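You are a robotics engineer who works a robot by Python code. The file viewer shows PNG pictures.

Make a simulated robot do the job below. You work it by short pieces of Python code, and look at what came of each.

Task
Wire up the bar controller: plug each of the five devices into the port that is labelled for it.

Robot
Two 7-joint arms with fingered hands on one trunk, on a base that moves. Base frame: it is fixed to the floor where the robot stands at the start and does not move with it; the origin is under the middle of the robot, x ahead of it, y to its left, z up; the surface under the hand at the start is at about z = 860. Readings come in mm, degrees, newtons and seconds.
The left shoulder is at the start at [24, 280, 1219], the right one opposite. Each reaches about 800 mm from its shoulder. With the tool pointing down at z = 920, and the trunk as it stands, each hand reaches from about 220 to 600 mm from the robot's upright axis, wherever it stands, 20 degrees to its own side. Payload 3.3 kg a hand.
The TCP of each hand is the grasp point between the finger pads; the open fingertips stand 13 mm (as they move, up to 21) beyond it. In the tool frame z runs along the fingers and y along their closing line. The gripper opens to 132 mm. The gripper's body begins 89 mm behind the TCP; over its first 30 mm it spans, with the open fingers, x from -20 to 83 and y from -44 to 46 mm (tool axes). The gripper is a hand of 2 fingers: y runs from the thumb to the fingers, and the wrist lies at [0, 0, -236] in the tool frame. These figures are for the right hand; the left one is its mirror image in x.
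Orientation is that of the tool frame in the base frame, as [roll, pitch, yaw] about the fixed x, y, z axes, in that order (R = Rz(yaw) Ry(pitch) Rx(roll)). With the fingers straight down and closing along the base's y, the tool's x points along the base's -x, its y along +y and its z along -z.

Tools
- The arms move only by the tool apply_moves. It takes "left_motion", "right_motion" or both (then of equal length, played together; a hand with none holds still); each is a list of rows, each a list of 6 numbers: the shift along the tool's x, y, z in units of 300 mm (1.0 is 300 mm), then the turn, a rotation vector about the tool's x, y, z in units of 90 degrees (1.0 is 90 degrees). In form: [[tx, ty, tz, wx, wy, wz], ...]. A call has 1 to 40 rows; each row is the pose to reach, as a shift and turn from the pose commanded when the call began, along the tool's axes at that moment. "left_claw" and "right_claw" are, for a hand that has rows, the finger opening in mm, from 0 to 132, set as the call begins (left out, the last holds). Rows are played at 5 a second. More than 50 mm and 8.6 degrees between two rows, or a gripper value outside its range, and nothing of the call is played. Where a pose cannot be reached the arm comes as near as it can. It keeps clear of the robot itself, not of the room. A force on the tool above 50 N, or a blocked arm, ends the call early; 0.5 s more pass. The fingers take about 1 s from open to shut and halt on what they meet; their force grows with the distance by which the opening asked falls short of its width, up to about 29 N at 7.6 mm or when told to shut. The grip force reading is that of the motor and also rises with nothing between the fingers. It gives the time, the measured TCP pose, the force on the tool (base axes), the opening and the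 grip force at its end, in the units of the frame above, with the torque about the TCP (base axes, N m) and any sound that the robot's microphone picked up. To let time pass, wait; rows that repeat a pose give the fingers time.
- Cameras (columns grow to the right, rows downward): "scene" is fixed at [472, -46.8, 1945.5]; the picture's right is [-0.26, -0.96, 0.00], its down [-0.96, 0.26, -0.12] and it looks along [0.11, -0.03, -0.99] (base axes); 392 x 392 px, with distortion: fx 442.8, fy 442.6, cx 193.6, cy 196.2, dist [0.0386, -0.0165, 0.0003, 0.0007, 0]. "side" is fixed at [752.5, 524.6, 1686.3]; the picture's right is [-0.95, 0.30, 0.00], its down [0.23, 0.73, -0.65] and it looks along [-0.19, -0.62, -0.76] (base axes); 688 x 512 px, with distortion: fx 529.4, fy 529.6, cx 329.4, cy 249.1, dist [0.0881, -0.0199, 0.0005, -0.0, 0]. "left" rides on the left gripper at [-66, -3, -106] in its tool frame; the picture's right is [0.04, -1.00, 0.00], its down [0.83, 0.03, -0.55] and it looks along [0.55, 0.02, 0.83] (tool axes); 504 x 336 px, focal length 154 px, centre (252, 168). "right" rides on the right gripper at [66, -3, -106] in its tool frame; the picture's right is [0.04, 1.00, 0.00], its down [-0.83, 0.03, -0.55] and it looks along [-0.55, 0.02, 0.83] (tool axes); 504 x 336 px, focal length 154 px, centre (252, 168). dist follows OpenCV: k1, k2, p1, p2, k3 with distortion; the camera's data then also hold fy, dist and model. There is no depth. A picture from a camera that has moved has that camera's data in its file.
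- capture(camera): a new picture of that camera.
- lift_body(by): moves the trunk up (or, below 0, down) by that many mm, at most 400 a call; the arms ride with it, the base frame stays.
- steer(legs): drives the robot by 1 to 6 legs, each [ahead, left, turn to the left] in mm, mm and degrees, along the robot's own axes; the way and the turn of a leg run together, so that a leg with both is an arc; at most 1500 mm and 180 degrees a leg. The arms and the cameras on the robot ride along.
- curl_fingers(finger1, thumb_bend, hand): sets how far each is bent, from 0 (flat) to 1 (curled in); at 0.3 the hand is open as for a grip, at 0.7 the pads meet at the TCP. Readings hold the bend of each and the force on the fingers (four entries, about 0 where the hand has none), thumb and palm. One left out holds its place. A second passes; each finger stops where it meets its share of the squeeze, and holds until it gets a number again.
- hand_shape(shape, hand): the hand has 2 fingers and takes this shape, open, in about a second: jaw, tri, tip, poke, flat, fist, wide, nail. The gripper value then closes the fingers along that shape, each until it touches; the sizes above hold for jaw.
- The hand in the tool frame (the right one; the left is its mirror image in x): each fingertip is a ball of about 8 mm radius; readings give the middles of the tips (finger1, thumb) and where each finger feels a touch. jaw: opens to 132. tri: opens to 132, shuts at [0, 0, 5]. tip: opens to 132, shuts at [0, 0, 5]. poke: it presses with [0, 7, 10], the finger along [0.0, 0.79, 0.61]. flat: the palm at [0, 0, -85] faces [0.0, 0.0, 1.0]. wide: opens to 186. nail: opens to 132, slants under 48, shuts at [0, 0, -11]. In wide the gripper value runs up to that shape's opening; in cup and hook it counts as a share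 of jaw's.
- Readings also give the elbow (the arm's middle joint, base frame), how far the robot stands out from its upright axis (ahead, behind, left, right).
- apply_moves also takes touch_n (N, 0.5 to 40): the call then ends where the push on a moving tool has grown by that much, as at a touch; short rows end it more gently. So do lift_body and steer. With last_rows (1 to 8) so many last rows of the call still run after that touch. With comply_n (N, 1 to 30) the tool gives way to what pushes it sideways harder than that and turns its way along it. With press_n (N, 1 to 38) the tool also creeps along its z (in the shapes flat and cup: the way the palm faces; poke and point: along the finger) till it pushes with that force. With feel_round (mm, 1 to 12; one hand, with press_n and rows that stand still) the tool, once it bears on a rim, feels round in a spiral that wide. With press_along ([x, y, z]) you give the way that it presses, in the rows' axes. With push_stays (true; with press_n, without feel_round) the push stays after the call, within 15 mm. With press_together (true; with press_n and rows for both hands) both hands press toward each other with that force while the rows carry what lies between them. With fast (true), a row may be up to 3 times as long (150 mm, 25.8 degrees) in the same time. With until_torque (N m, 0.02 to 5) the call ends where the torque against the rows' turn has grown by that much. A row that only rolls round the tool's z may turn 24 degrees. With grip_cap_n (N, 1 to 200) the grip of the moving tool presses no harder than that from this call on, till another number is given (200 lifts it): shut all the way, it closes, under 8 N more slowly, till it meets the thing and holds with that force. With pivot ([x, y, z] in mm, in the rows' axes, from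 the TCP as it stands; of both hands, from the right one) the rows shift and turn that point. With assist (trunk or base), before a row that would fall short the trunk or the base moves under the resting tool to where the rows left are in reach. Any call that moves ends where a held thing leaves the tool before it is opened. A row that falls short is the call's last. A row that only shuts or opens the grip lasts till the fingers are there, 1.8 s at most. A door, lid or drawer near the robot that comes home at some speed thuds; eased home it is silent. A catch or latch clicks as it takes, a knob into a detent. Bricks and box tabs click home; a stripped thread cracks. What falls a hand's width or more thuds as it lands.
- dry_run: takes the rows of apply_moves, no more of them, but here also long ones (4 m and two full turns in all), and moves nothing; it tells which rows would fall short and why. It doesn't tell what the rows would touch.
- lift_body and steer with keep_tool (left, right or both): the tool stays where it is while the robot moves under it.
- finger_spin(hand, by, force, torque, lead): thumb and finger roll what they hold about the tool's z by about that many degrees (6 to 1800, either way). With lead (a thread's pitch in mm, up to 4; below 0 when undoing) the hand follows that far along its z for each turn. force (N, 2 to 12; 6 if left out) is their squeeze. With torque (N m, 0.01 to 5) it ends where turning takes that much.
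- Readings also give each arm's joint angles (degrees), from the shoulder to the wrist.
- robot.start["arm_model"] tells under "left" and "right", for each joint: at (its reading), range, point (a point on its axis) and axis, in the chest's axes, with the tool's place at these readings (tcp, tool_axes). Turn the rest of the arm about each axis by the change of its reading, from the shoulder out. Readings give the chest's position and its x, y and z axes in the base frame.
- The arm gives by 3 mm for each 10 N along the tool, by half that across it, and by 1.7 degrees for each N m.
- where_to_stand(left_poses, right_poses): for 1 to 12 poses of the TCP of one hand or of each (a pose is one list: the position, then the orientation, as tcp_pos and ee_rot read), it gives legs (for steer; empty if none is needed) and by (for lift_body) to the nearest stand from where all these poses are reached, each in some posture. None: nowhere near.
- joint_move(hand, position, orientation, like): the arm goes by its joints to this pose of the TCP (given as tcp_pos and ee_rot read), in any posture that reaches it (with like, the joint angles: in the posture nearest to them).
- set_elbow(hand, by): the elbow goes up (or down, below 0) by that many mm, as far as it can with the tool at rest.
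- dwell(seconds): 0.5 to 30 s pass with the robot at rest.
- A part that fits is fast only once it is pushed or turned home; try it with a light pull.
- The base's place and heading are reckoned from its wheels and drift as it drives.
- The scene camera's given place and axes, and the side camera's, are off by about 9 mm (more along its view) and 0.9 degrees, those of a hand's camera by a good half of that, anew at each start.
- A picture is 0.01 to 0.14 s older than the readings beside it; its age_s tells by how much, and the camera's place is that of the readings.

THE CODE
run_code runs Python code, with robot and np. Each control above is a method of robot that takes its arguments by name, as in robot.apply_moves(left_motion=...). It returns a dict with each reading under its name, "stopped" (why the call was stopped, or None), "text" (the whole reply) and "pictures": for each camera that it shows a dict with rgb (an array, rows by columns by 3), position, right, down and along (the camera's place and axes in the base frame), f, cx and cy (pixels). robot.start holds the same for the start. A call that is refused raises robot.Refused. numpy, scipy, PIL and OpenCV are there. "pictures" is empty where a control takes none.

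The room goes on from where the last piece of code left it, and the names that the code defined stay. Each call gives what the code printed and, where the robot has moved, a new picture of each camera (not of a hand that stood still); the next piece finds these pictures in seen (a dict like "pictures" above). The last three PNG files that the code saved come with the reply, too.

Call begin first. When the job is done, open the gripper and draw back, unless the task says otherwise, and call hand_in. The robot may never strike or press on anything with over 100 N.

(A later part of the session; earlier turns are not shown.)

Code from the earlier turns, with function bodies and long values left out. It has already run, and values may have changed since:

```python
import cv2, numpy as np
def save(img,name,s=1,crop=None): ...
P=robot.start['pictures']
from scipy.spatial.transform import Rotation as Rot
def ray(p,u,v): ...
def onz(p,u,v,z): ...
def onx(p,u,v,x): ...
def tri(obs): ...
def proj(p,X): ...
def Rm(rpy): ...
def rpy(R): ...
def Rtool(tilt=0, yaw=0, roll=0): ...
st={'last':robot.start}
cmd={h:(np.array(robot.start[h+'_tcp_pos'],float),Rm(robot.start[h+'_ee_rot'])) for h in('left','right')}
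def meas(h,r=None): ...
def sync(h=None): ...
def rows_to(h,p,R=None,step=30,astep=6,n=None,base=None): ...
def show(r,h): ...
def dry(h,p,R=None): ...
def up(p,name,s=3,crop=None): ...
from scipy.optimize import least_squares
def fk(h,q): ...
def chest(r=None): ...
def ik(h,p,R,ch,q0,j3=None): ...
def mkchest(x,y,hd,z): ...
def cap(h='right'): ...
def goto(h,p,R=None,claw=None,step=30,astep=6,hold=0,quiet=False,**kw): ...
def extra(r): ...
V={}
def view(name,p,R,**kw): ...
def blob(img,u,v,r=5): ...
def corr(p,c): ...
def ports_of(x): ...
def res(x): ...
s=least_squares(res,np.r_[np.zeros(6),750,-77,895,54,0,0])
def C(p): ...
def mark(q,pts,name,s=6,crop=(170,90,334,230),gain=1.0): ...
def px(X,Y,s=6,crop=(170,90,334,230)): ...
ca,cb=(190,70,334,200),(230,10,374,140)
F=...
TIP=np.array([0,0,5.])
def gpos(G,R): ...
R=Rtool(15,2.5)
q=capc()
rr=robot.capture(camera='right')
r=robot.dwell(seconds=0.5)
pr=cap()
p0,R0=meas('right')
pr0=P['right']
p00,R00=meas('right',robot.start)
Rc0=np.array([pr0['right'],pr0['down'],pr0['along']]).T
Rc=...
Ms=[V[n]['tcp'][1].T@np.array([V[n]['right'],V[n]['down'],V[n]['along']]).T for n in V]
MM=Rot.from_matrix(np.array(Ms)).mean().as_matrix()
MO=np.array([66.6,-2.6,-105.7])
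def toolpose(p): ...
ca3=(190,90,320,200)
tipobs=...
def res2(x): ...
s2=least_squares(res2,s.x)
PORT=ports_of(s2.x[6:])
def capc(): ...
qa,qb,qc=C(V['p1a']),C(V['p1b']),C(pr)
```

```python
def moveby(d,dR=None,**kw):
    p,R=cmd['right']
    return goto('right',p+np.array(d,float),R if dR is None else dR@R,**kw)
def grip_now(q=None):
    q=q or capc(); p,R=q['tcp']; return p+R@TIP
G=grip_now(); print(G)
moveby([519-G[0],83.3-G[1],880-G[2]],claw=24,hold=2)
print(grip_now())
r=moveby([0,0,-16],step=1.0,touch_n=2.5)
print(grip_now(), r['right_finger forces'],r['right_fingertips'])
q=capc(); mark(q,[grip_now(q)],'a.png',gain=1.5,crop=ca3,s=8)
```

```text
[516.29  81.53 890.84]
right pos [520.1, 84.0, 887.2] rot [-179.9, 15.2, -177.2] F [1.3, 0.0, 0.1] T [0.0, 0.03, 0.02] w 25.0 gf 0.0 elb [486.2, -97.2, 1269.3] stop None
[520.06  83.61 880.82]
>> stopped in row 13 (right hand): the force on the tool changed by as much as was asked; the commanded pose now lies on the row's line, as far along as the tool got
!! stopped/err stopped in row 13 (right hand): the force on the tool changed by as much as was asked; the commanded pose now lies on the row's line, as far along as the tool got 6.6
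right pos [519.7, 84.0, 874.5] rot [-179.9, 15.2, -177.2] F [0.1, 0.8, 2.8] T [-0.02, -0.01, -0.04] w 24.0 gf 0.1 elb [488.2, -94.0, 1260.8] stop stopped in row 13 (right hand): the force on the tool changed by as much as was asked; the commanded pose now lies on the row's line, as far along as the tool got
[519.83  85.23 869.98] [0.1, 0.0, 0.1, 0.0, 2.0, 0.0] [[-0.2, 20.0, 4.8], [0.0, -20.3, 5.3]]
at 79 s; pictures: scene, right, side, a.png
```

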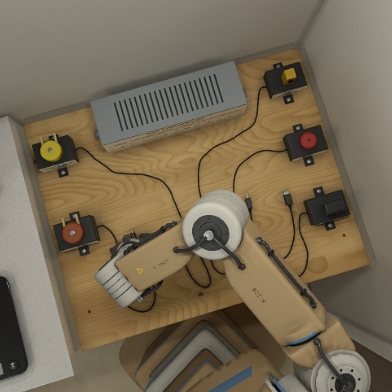

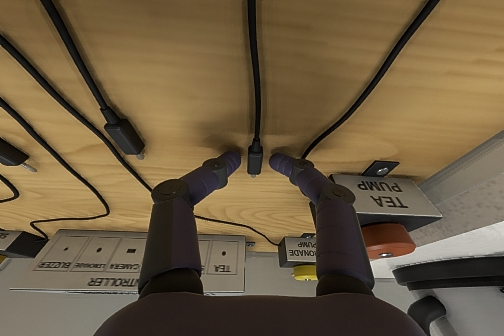

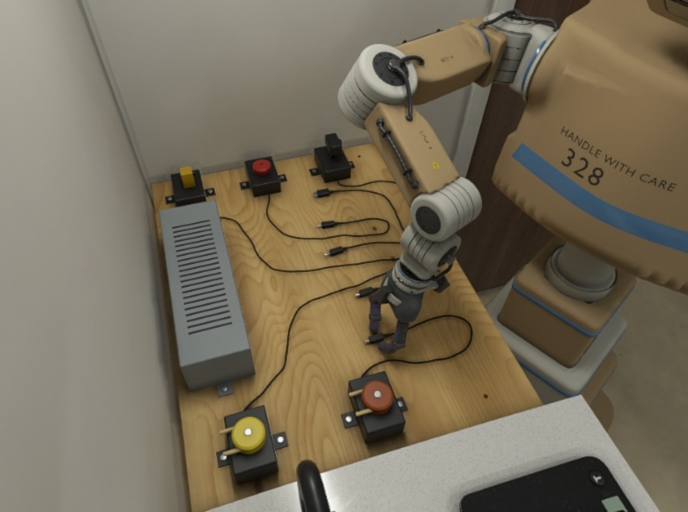

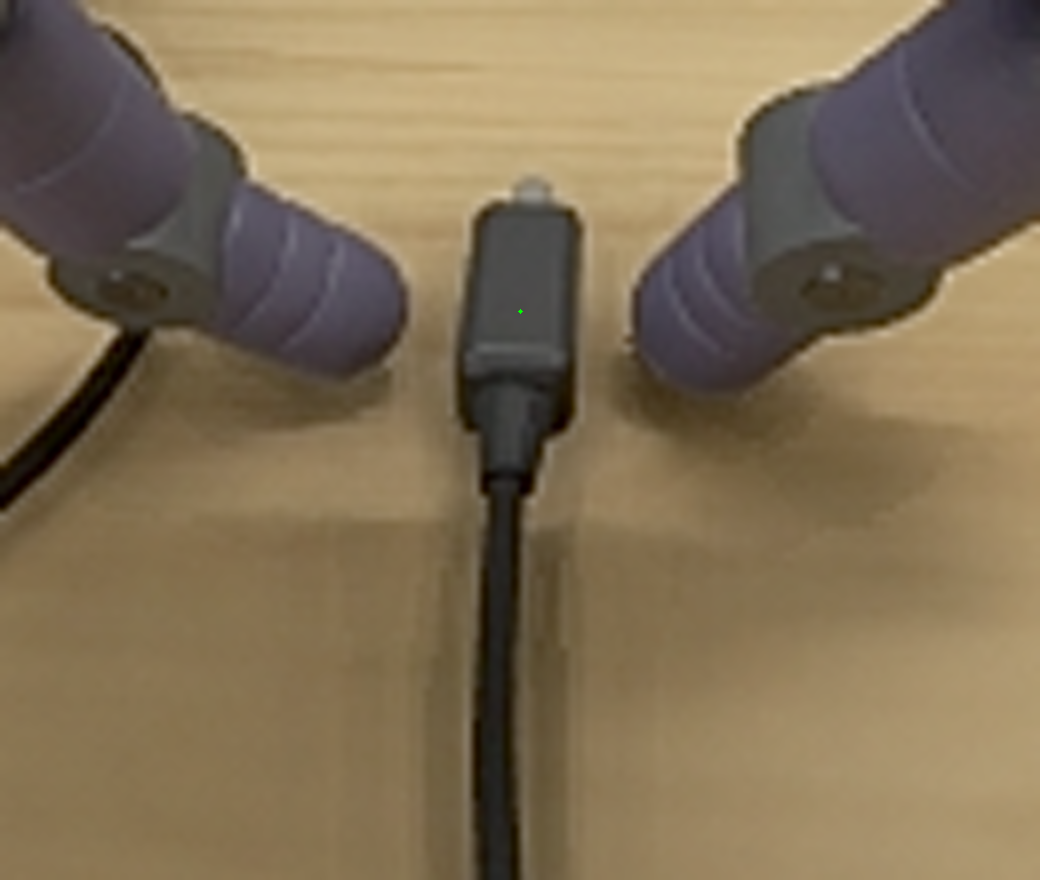

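```python
def hold(n=1,claw=None,**kw):
    a={'right_motion':[[0.]*6]*n}
    if claw is not None: a['right_claw']=claw
    r=robot.apply_moves(**a,**kw); st['last']=r
    ex=extra(r)
    if ex: print('>>',ex)
    show(r,'right'); print('   ff',r['right_finger forces'],r['right_fingertips'],r.get('right_mean force'))
    return r
q0_=capc()
hold(3,claw=0,grip_cap_n=7)
q1_=capc()
hold(4,claw=0,grip_cap_n=200)
q2_=capc()
cr=(225,125,285,195)
save(np.hstack([mark(q,[grip_now(q)],None,gain=1.6,crop=cr,s=10) for q in(q0_,q1_,q2_)]),'a.png')
```

```text
right pos [520.2, 83.0, 874.8] rot [-179.9, 15.2, -177.2] F [0.5, 0.0, 0.3] T [-0.03, -0.04, 0.01] w 10.7 gf 3.5 elb [484.1, -93.0, 1263.8] stop None
   ff [5.2, 0.0, 0.0, 0.0, 6.1, 0.0] [[0.2, 12.6, 5.1], [0.0, -11.9, 3.5]] [-0.27, -0.7, 2.29]
right pos [519.7, 83.1, 874.7] rot [-179.9, 15.2, -177.2] F [-0.2, 0.1, 0.6] T [-0.03, 0.05, 0.0] w 10.1 gf 12.6 elb [484.1, -93.0, 1263.8] stop None
   ff [11.6, 0.0, 0.0, 0.0, 11.9, 0.0] [[0.2, 12.6, 5.1], [-0.5, -10.8, 3.8]] [-0.2, -0.2, 0.23]
at 82 s; pictures: scene, right, side, a.png
```

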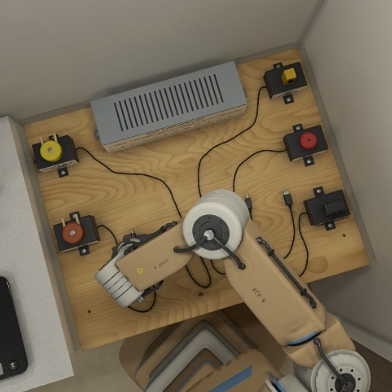

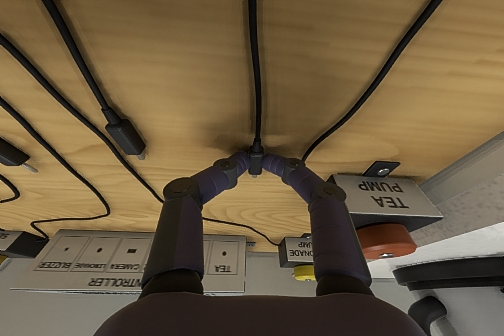

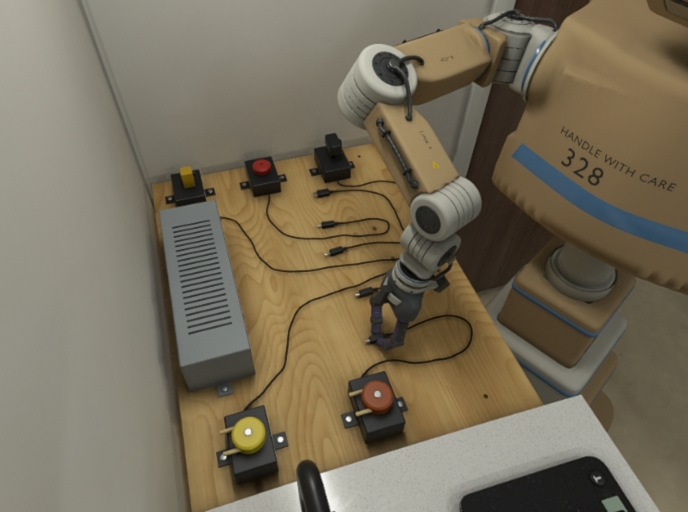

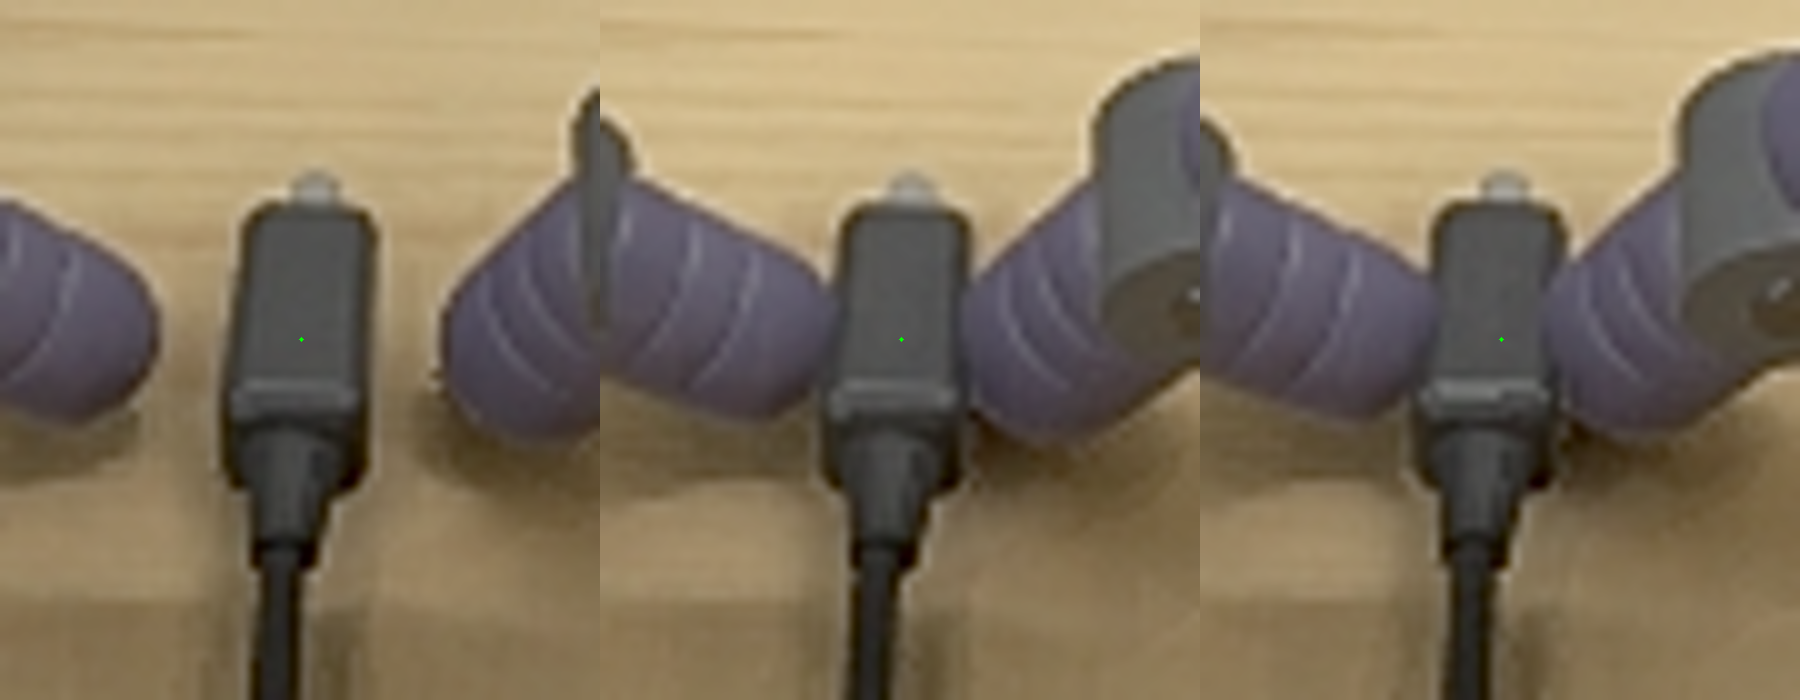

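```python
hold(4)
moveby([0,0,25],step=6,hold=2)
print(st['last']['right_finger forces'],st['last']['right_fingertips'])
q3_=capc()
save(np.hstack([mark(q,[grip_now(q)],None,gain=1.6,crop=cr,s=10) for q in(q2_,q3_)]),'a.png')
print(grip_now(q0_),grip_now(q3_))
print(dry('right',gpos((726,48,895),Rtool(15)),Rtool(15)))
print(st['last']['chest position'])
```

```text
right pos [519.7, 83.1, 874.7] rot [-179.9, 15.2, -177.2] F [-0.4, -0.2, 0.6] T [-0.02, -0.01, 0.01] w 10.1 gf 12.6 elb [484.1, -93.0, 1263.8] stop None
   ff [11.5, 0.0, 0.0, 0.0, 12.0, 0.1] [[0.2, 12.6, 5.1], [-0.5, -10.8, 3.8]] [-0.22, -0.05, 0.14]
right pos [519.2, 82.3, 900.9] rot [-179.9, 15.2, -177.2] F [-0.3, 0.1, -0.8] T [0.01, 0.01, -0.04] w 10.1 gf 13.3 elb [488.6, -100.0, 1274.5] stop None
[11.6, 0.1, 0.1, 0.0, 11.5, 0.0] [[0.2, 12.6, 5.1], [-0.5, -10.8, 3.8]]
[519.83  85.23 869.98] [520.83  82.81 894.89]
every row is in reach
right fingertips at the last pose, as now bent (base frame): [[726.0, 59.0, 895.0], [725.0, 35.0, 896.0]]
[67.2, 37.7, 1218.6]
at 84 s; pictures: scene, right, side, a.png
```

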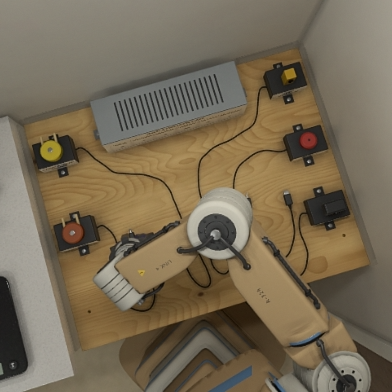

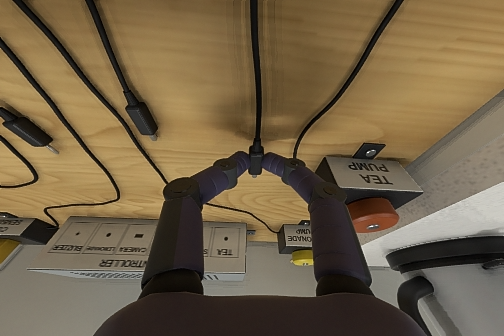

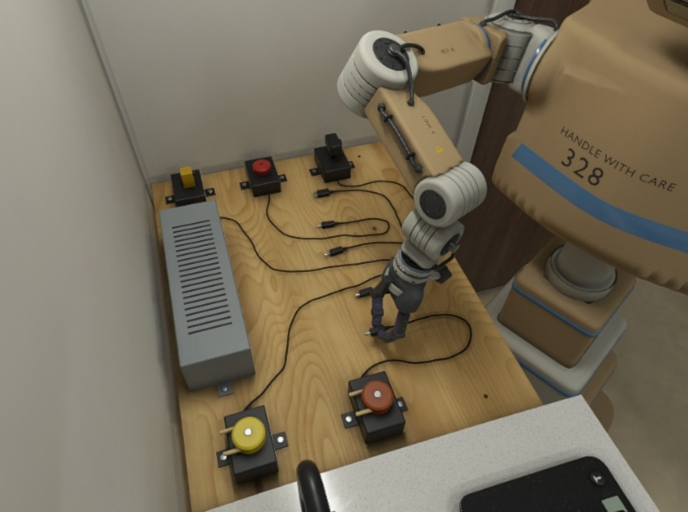

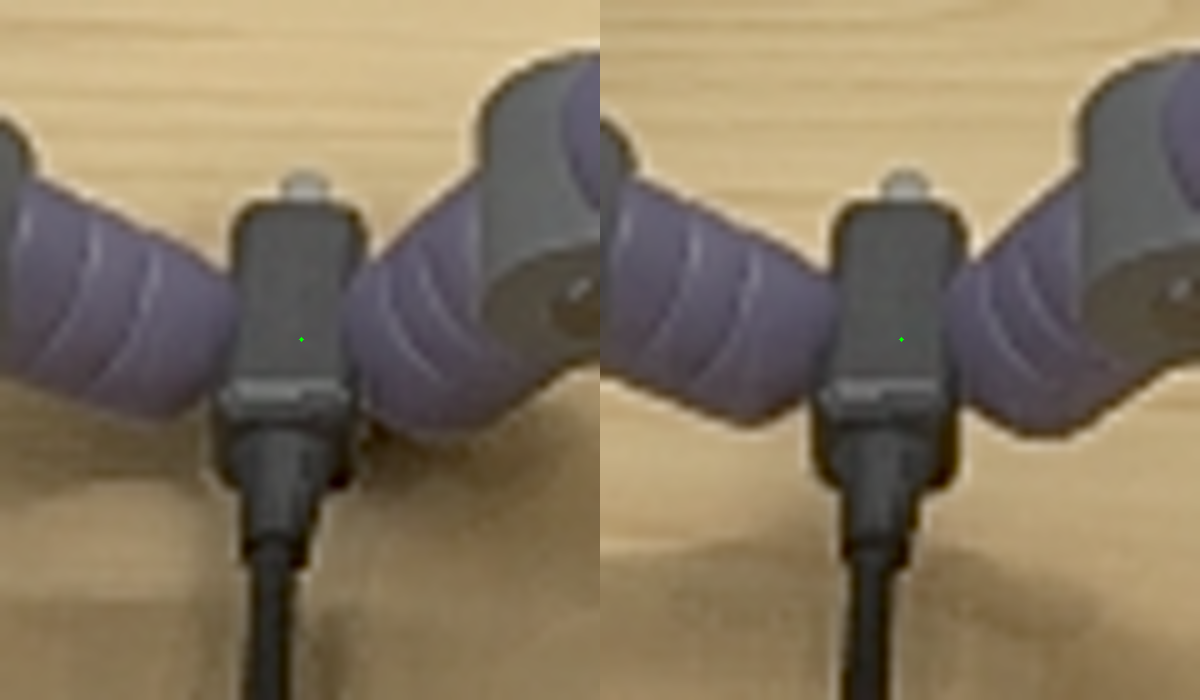

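```python
def plug_in_tool(q,tipuv,bootuv,h=2.0):
    p,R=q['tcp']; G=p+R@TIP
    T=onz(q,*tipuv,G[2]-h); B=onz(q,*bootuv,G[2]-h)
    d=(T-B)/np.linalg.norm(T-B)
    print('tip-G',T-G,'len',np.linalg.norm(T-B),'yaw',np.degrees(np.arctan2(d[1],d[0])))
    return R.T@(T-p),R.T@d
Tt,dt=plug_in_tool(q2_,px(305,198,10,cr),px(277,552,10,cr))
print(Tt,dt)
r=robot.lift_body(by=-60,keep_tool='right'); st['last']=r; print(extra(r)); show(r,'right')
def pose_for(k,gap,R=None):
    # tool pose that puts the centre of the tip's rounded end `gap` before port k with the plug along +x
    if R is None:
        R0=cmd['right'][1]; d=R0@dt
        R=Rot.from_euler('z',-np.arctan2(d[1],d[0])).as_matrix()@R0
    return PORT[k]-np.array([gap,0,0])-R@Tt,R
p,R=pose_for(0,15)
print(p,rpy(R))
goto('right',p+[-60,8,5],R,step=20)
goto('right',p,R,step=15,hold=2)
q=capc(); print(st['last']['right_joint angles'])
def axis_pts(q,xs=(0,)):
    p,R=q['tcp']; T=p+R@Tt; d=R@dt
    return T,T+d*(742.2-T[0])/d[0]
print(axis_pts(q),PORT[0])
cr2=(215,130,295,215)
mark(q,list(axis_pts(q))+[PORT[0]],'a.png',gain=1.4,crop=cr2,s=12)
```

```text
tip-G [21.78  1.72 -2.  ] len 43.177901435829014 yaw 2.569344092097318
[-20.55   0.7   12.67] [-0.96 -0.    0.26]

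right pos [520.7, 83.1, 900.4] rot [-179.9, 15.2, -177.2] F [0.1, 0.4, 0.2] T [0.03, 0.03, -0.01] w 10.1 gf 13.6 elb [483.3, -109.8, 1255.8] stop None
[704.19  47.94 899.12] [-179.9    15.2  -179.84]
right pos [645.0, 55.2, 904.6] rot [-179.8, 14.9, -179.8] F [1.0, 0.0, 0.4] T [0.02, 0.02, 0.01] w 10.1 gf 13.6 elb [490.0, -131.2, 1254.7] stop None
right pos [704.5, 46.4, 899.4] rot [-179.8, 15.0, -179.8] F [-0.3, 0.8, -0.2] T [0.03, -0.01, 0.0] w 10.1 gf 13.4 elb [488.0, -107.4, 1232.9] stop None
[110.5, 14.8, -128.4, 58.8, -65.1, 17.7, 74.6]
(array([728.05,  47.84, 894.08]), array([742.2 ,  47.87, 894.03])) [742.34  48.68 892.28]
at 90 s; pictures: scene, right, left, side, a.png
```

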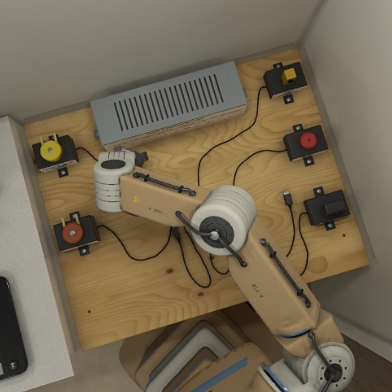

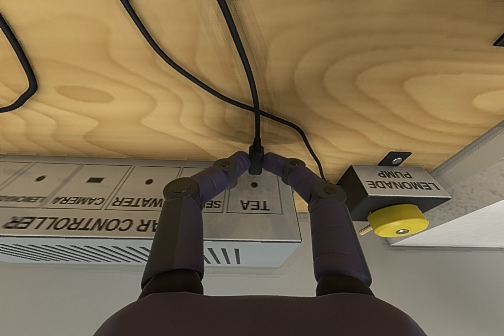

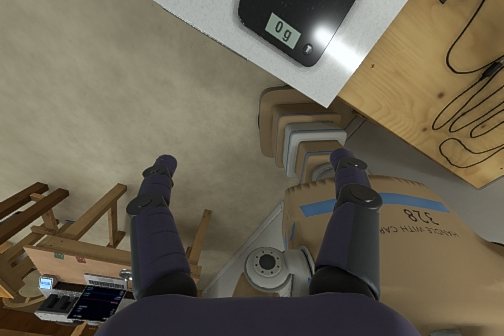

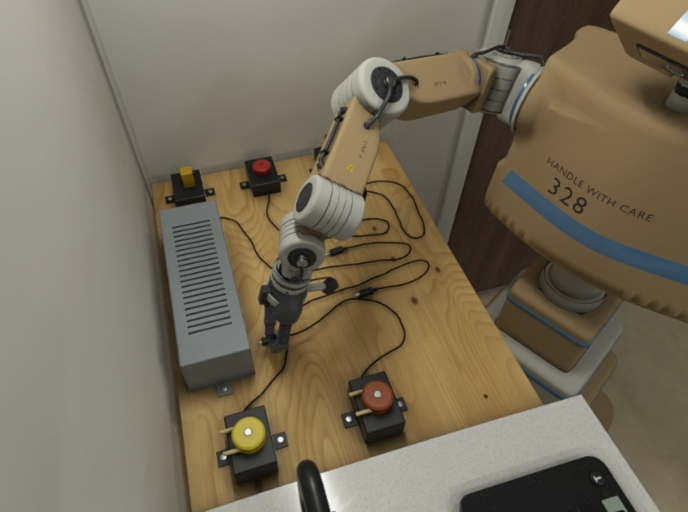

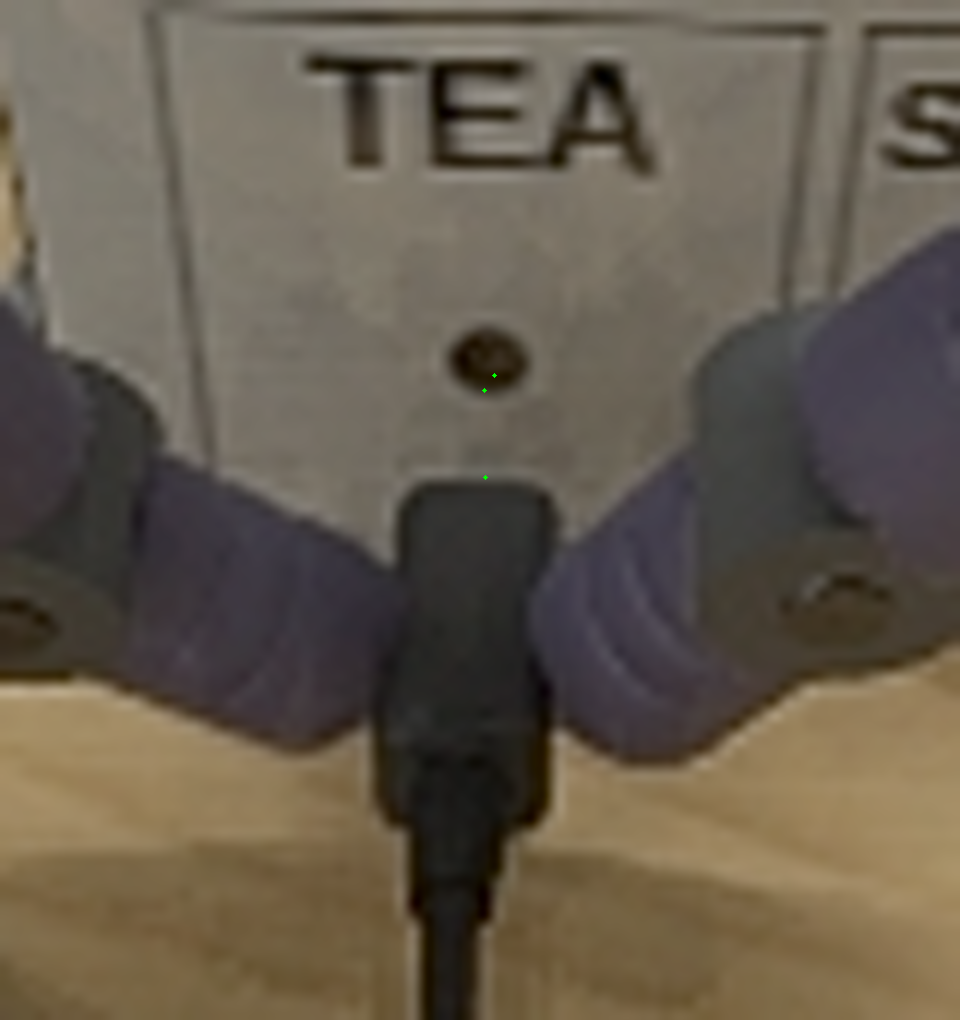

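```python
def locate(q,ks,guess=np.zeros(3),verbose=True):
    ob=[]
    for k in ks:
        u,v=proj(q,PORT[k]+guess); uu,vv=blob(q['rgb'],u-.5,v-.5,9 if k==3 else 6); ob.append((k,np.array([uu+.5,vv+.5])))
    def f(x):
        Rz=Rot.from_rotvec(np.radians([x[3],0,x[4]])).as_matrix(); c=PORT[ks[0]]
        return np.r_[np.concatenate([proj(q,c+Rz@(PORT[k]-c)+x[:3])-uv for k,uv in ob]),x[:3]*0.02,x[3:]*0.3]
    s=least_squares(f,np.r_[guess,0,0])
    if verbose: print('offset',s.x,'res',s.fun[:-5])
    return s.x[:3]
def rel(q,k,ks,**kw):
    off=locate(q,[k]+[j for j in ks if j!=k],**kw); p,R=q['tcp']; T=p+R@Tt
    e=PORT[k]+off-T; print('hole - tipcentre',e); return e,off
e,off=rel(q,0,[0,1,2,3,4])
e,off=rel(q,0,[0,2,4])
```

```text
offset [-2.83 -3.51  7.    1.86  1.93] res [-3.13  1.44  7.51 -2.44 -4.    0.61 -2.    0.29  1.62  0.1 ]
hole - tipcentre [11.46 -2.68  5.2 ]
offset [ 1.09 -0.17  2.27  0.06  0.1 ] res [-0.01  0.02  0.01 -0.04 -0.    0.02]
hole - tipcentre [15.39  0.66  0.47]
at 90 s; pictures: none, as the robot has not moved
```

```python
moveby([7,0.66,0.47],step=3,hold=2)
q=capc(); e,off=rel(q,0,[0,2,4],guess=off)
a=mark(q,[],None,gain=1.4,crop=cr2,s=10)
r=moveby([18,0,0],step=1,touch_n=3)
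q=capc(); 
b=mark(q,[],None,gain=1.4,crop=cr2,s=10)
save(np.hstack([a,b]),'a.png')
```

```text
right pos [711.3, 46.9, 899.4] rot [-179.8, 15.0, -179.8] F [0.2, -0.2, -0.3] T [-0.02, 0.04, 0.02] w 10.1 gf 13.4 elb [488.3, -106.2, 1228.5] stop None
offset [ 1.15 -0.22  1.14 -0.01  0.07] res [-0.    0.01  0.   -0.01 -0.    0.  ]
hole - tipcentre [8.89 0.36 1.29]
>> stopped in row 9 (right hand): the force on the tool changed by as much as was asked; the commanded pose now lies on the row's line, as far along as the tool got
!! stopped/err stopped in row 9 (right hand): the force on the tool changed by as much as was asked; the commanded pose now lies on the row's line, as far along as the tool got 11.5
right pos [718.0, 46.1, 899.1] rot [-179.9, 15.0, -179.8] F [-1.2, 1.0, 0.9] T [-0.01, -0.02, -0.01] w 10.1 gf 23.0 elb [488.0, -102.8, 1223.5] stop stopped in row 9 (right hand): the force on the tool changed by as much as was asked; the commanded pose now lies on the row's line, as far along as the tool got
at 93 s; pictures: scene, right, side, a.png
```

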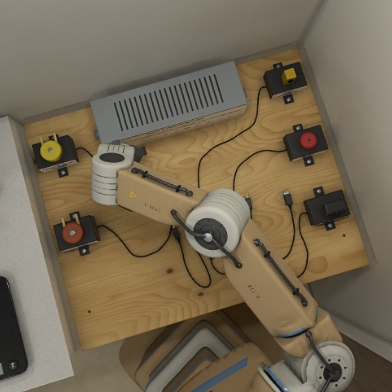

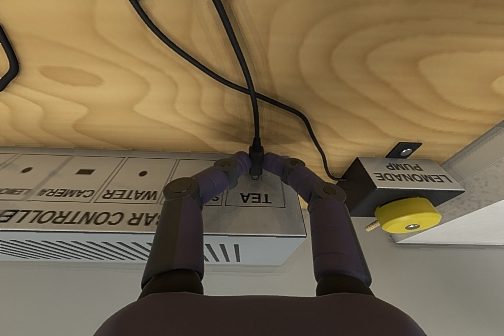

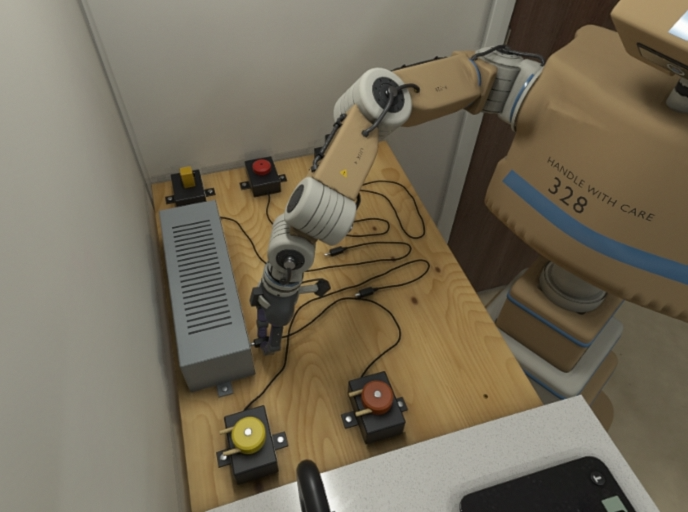

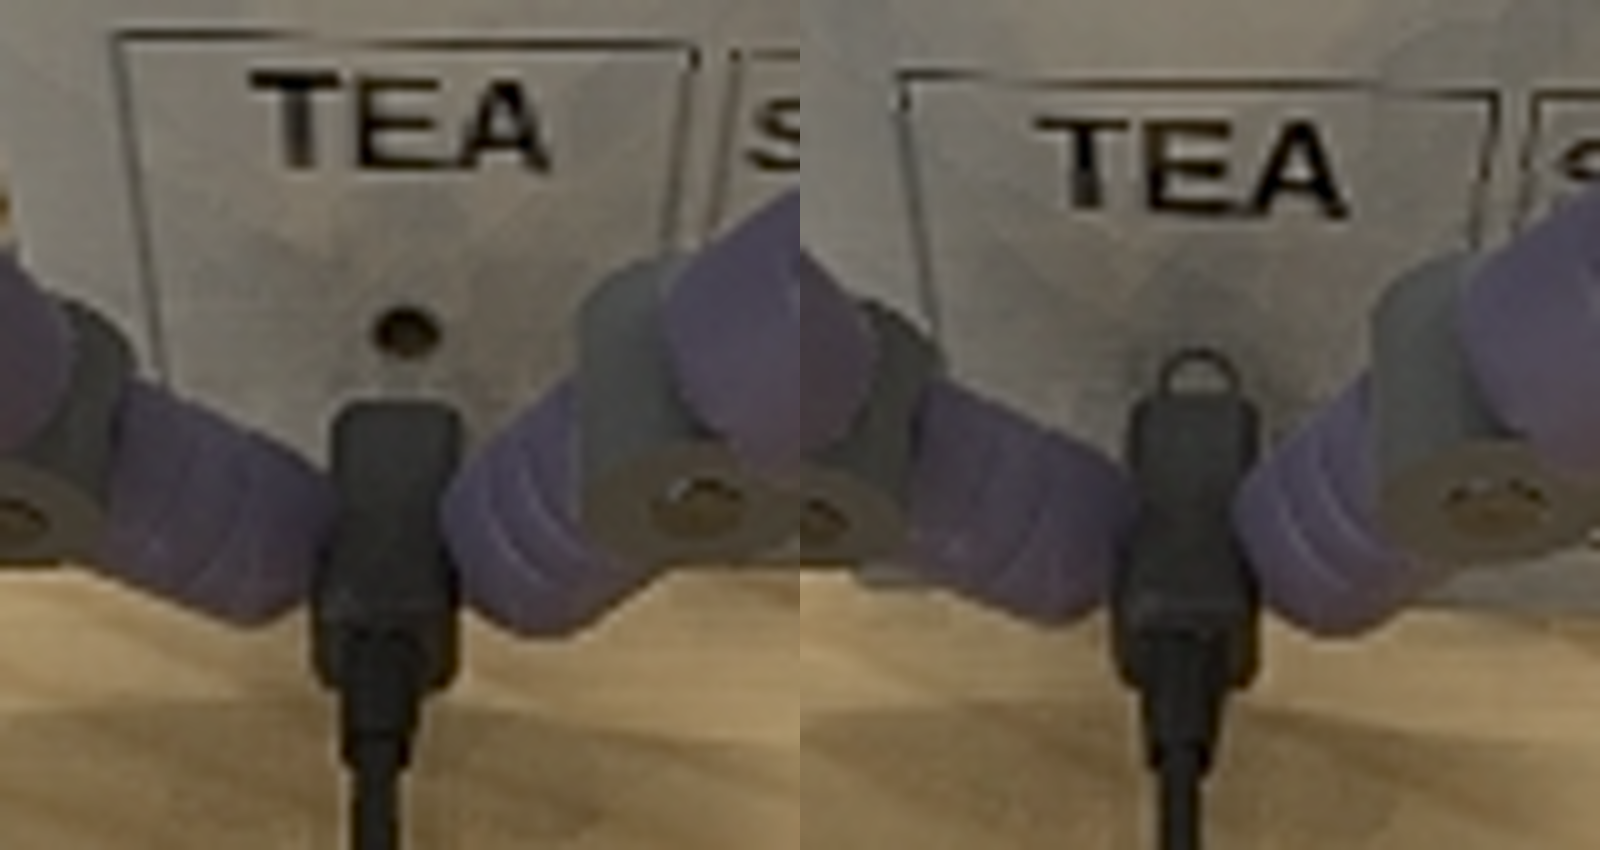

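```python
def rel2(q,k,ks,guess):
    off=locate(q,ks,guess=guess); p,R=q['tcp']; T=p+R@Tt
    e=PORT[k]+off-T; print('hole - tipcentre',e); return e,off
moveby([0,0.6,0.9],hold=1); print(st['last']['right_mean force'] if 'right_mean force' in st['last'] else None)
r=moveby([13,0,0],step=0.7,touch_n=6)
hold(3)
q=capc(); e,off=rel2(q,0,[2,4,5],off)
mark(q,[],'a.png',gain=1.4,crop=cr2,s=10)
```

```text
right pos [718.1, 46.5, 901.8] rot [-179.8, 15.0, -179.8] F [-1.7, 0.3, -0.3] T [0.0, 0.06, -0.02] w 10.3 gf 12.9 elb [485.1, -100.6, 1223.5] stop None
None
>> stopped in row 9 (right hand): the force on the tool changed by as much as was asked; the commanded pose now lies on the row's line, as far along as the tool got
!! stopped/err stopped in row 9 (right hand): the force on the tool changed by as much as was asked; the commanded pose now lies on the row's line, as far along as the tool got 11.7
right pos [719.5, 47.7, 902.0] rot [-179.8, 15.0, -179.8] F [-2.7, -0.1, -0.1] T [-0.03, -0.01, -0.01] w 11.1 gf 28.6 elb [486.6, -94.5, 1219.0] stop stopped in row 9 (right hand): the force on the tool changed by as much as was asked; the commanded pose now lies on the row's line, as far along as the tool got
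right pos [719.5, 47.7, 902.0] rot [-179.8, 15.0, -179.7] F [-3.0, 0.6, 0.0] T [0.02, 0.02, -0.02] w 11.1 gf 29.1 elb [486.6, -94.5, 1219.0] stop None
   ff [26.4, 0.0, 0.1, 0.0, 26.2, 0.1] [[-0.3, 11.8, 4.0], [-0.5, -10.8, 3.8]] [-2.17, 0.15, 0.01]
offset [ 13.38 -12.57 -10.64  -5.62  -2.24] res [ 0.3  -1.4  -0.71  4.11  0.42 -2.7 ]
hole - tipcentre [ 12.94 -12.34 -12.65]
at 97 s; pictures: scene, side, a.png
```

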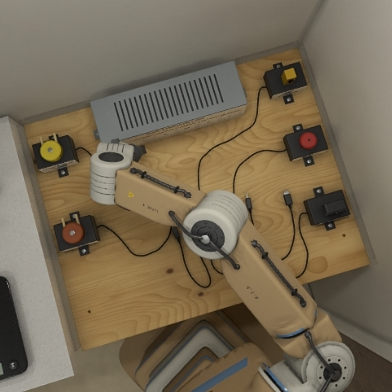

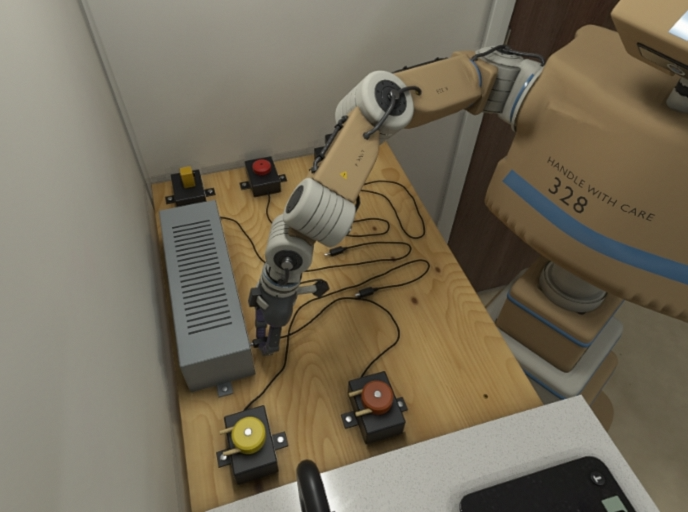

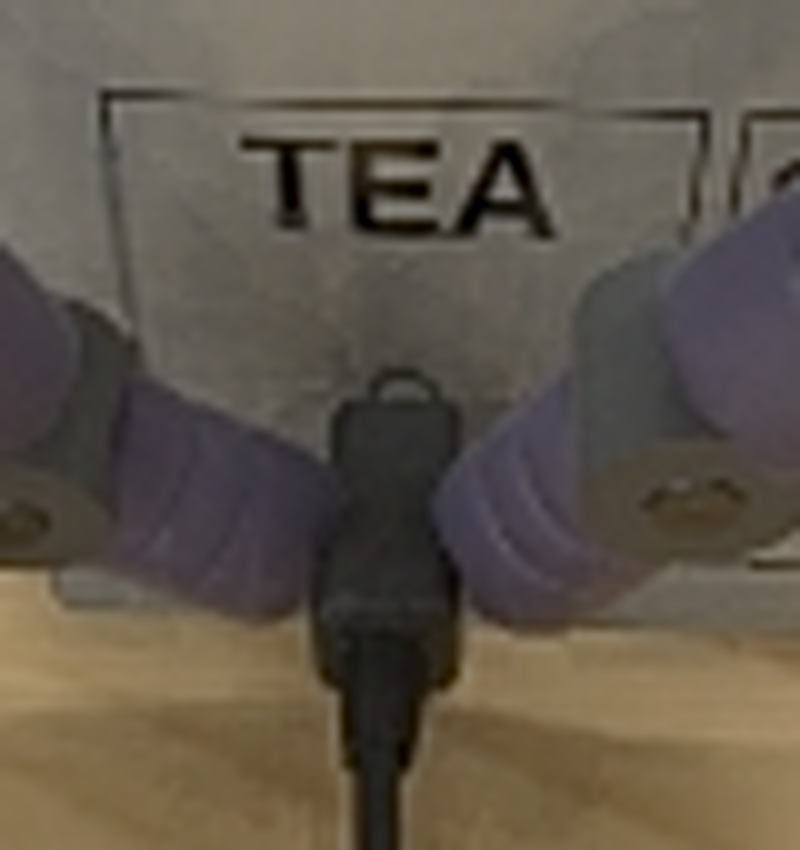

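```python
def push(maxF=15,n=16,d=1.0,lat=True):
    for i in range(n):
        p,R=cmd['right']; 
        rows=rows_to('right',p+[d,0,0],n=1); rows=rows*3
        r=robot.apply_moves(right_motion=rows); st['last']=r; cmd['right']=(p+[d,0,0],R)
        F=np.array(r.get('right_mean force',r['right_wrist_force']))
        print(i,r['right_tcp_pos'],'F',F,r['right_wrist_force'],'T',r['right_torque'],'w',r['right_grip_width'],r['right_gripper_force'],r['right_fingertips'][0][0],r['right_fingertips'][1][0],extra(r))
        if r['stopped'] or -F[0]>maxF or -r['right_wrist_force'][0]>maxF+1.5 or np.hypot(F[1],F[2])>6: break
    return r
push(14,12)
q=capc(); mark(q,[],'a.png',gain=1.4,crop=cr2,s=10)
```

```text
0 [719.7, 47.9, 901.9] F [-4.13 -0.36  0.3 ] [-5.6, -1.5, 2.0] T [-0.01, -0.02, 0.0] w 11.1 29.1 -0.3 -0.5 
1 [721.2, 46.8, 901.4] F [-6.   -0.84  0.46] [-6.2, -0.2, 0.0] T [0.0, 0.06, -0.03] w 11.1 28.9 -0.3 -0.5 
2 [721.3, 46.9, 901.2] F [-7.44 -0.91  0.36] [-7.1, -0.9, 0.5] T [0.02, 0.03, 0.02] w 11.1 28.8 -0.3 -0.5 
3 [721.7, 46.9, 901.3] F [-8.88 -1.28  0.58] [-9.1, -0.5, 1.4] T [0.01, 0.05, -0.03] w 11.1 29.0 -0.3 -0.5 
4 [722.5, 46.8, 902.6] F [-10.96  -0.86   1.12] [-11.5, -0.1, 1.3] T [-0.02, 0.08, -0.03] w 11.0 29.1 -0.3 -0.5 
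5 [724.1, 47.0, 901.5] F [-9.73 -1.83  0.97] [-8.8, -1.4, 0.3] T [-0.04, 0.06, -0.01] w 11.0 29.0 -0.3 -0.5 heard: snap
6 [724.1, 47.1, 901.4] F [-8.71 -1.58  0.68] [-9.9, -1.0, 0.9] T [-0.02, 0.07, -0.04] w 11.0 29.3 -0.3 -0.5 
7 [726.1, 47.3, 900.9] F [-9.08 -1.43  1.25] [-8.7, -1.7, 1.9] T [-0.01, 0.03, -0.02] w 11.0 29.1 -0.3 -0.5 
8 [726.4, 47.4, 901.0] F [-9.88 -1.54  1.11] [-10.0, -2.6, 0.4] T [-0.02, 0.03, -0.01] w 11.0 28.6 -0.3 -0.5 
9 [726.6, 47.3, 900.9] F [-11.75  -1.65   1.02] [-13.2, -1.5, 0.7] T [-0.02, 0.03, 0.02] w 11.0 28.7 -0.3 -0.5 
10 [726.3, 47.7, 900.5] F [-16.11  -2.04   3.2 ] [-16.0, -2.6, 3.7] T [0.01, 0.05, -0.02] w 11.2 28.9 -0.3 -0.5
at 105 s; pictures: scene, right, side, a.png
```

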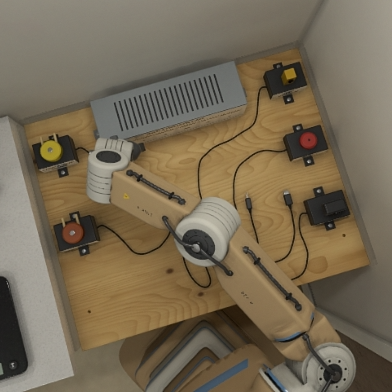

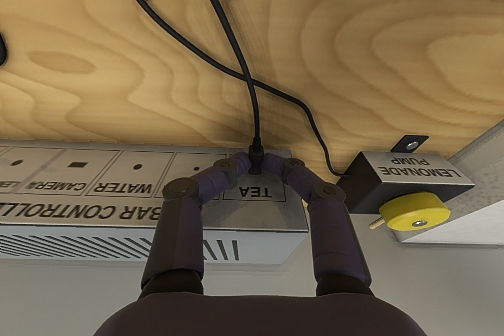

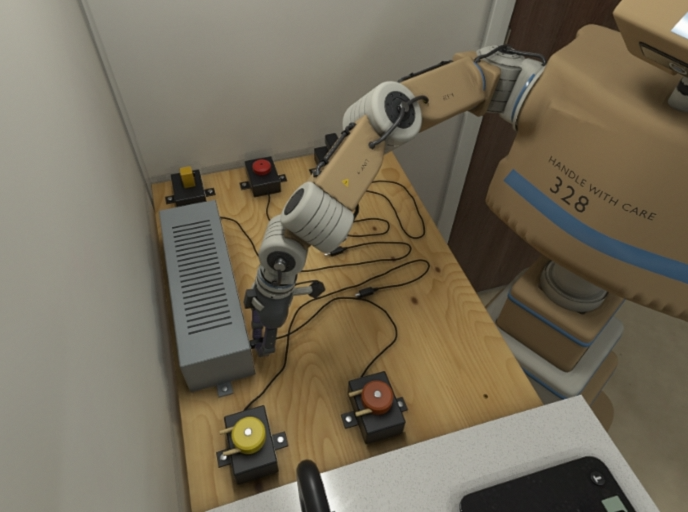

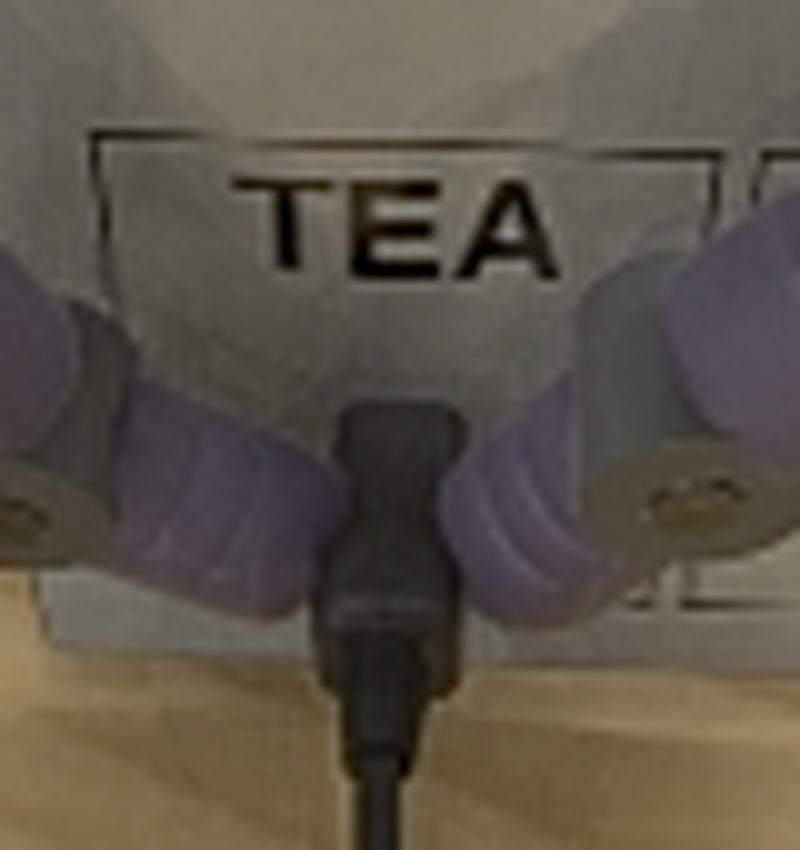

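```python
moveby([-3,0,0.3],hold=2); 
hold(4,claw=26)
moveby([-4,0,30],step=10,hold=1)
q=view('t1',(715,10,935),Rtool(15,0)); q=capc()
up(q,'a.png',8,(240,110,380,230))
save(cap('side')['rgb'],'b.png',10,(220,300,320,390))
```

```text
right pos [725.9, 47.7, 900.7] rot [-179.8, 14.9, -179.9] F [-8.2, -2.1, 0.9] T [-0.04, 0.03, -0.02] w 11.2 gf 28.7 elb [484.9, -84.9, 1215.1] stop None
right pos [726.1, 47.3, 901.0] rot [-179.6, 14.7, -179.8] F [0.5, 0.2, 0.5] T [0.02, -0.02, -0.02] w 27.3 gf 0.0 elb [486.6, -86.6, 1214.8] stop None
   ff [0.1, 0.1, 0.0, 0.0, 0.1, 0.0] [[-0.3, 20.3, 5.3], [-0.7, -21.0, 4.0]] [-1.0, 0.15, -0.32]
right pos [726.2, 47.9, 931.3] rot [-179.8, 14.9, 180.0] F [0.3, -0.3, -0.6] T [0.01, -0.01, -0.02] w 27.3 gf 0.1 elb [483.2, -81.8, 1232.0] stop None
right pos [714.4, 8.6, 933.4] rot [179.8, 15.1, 179.8] F [-0.1, 0.1, 0.2] T [0.0, 0.02, 0.01] w 27.3 gf 0.0 elb [495.2, -145.6, 1246.2] stop None
at 110 s; pictures: scene, right, side, a.png, b.png
```

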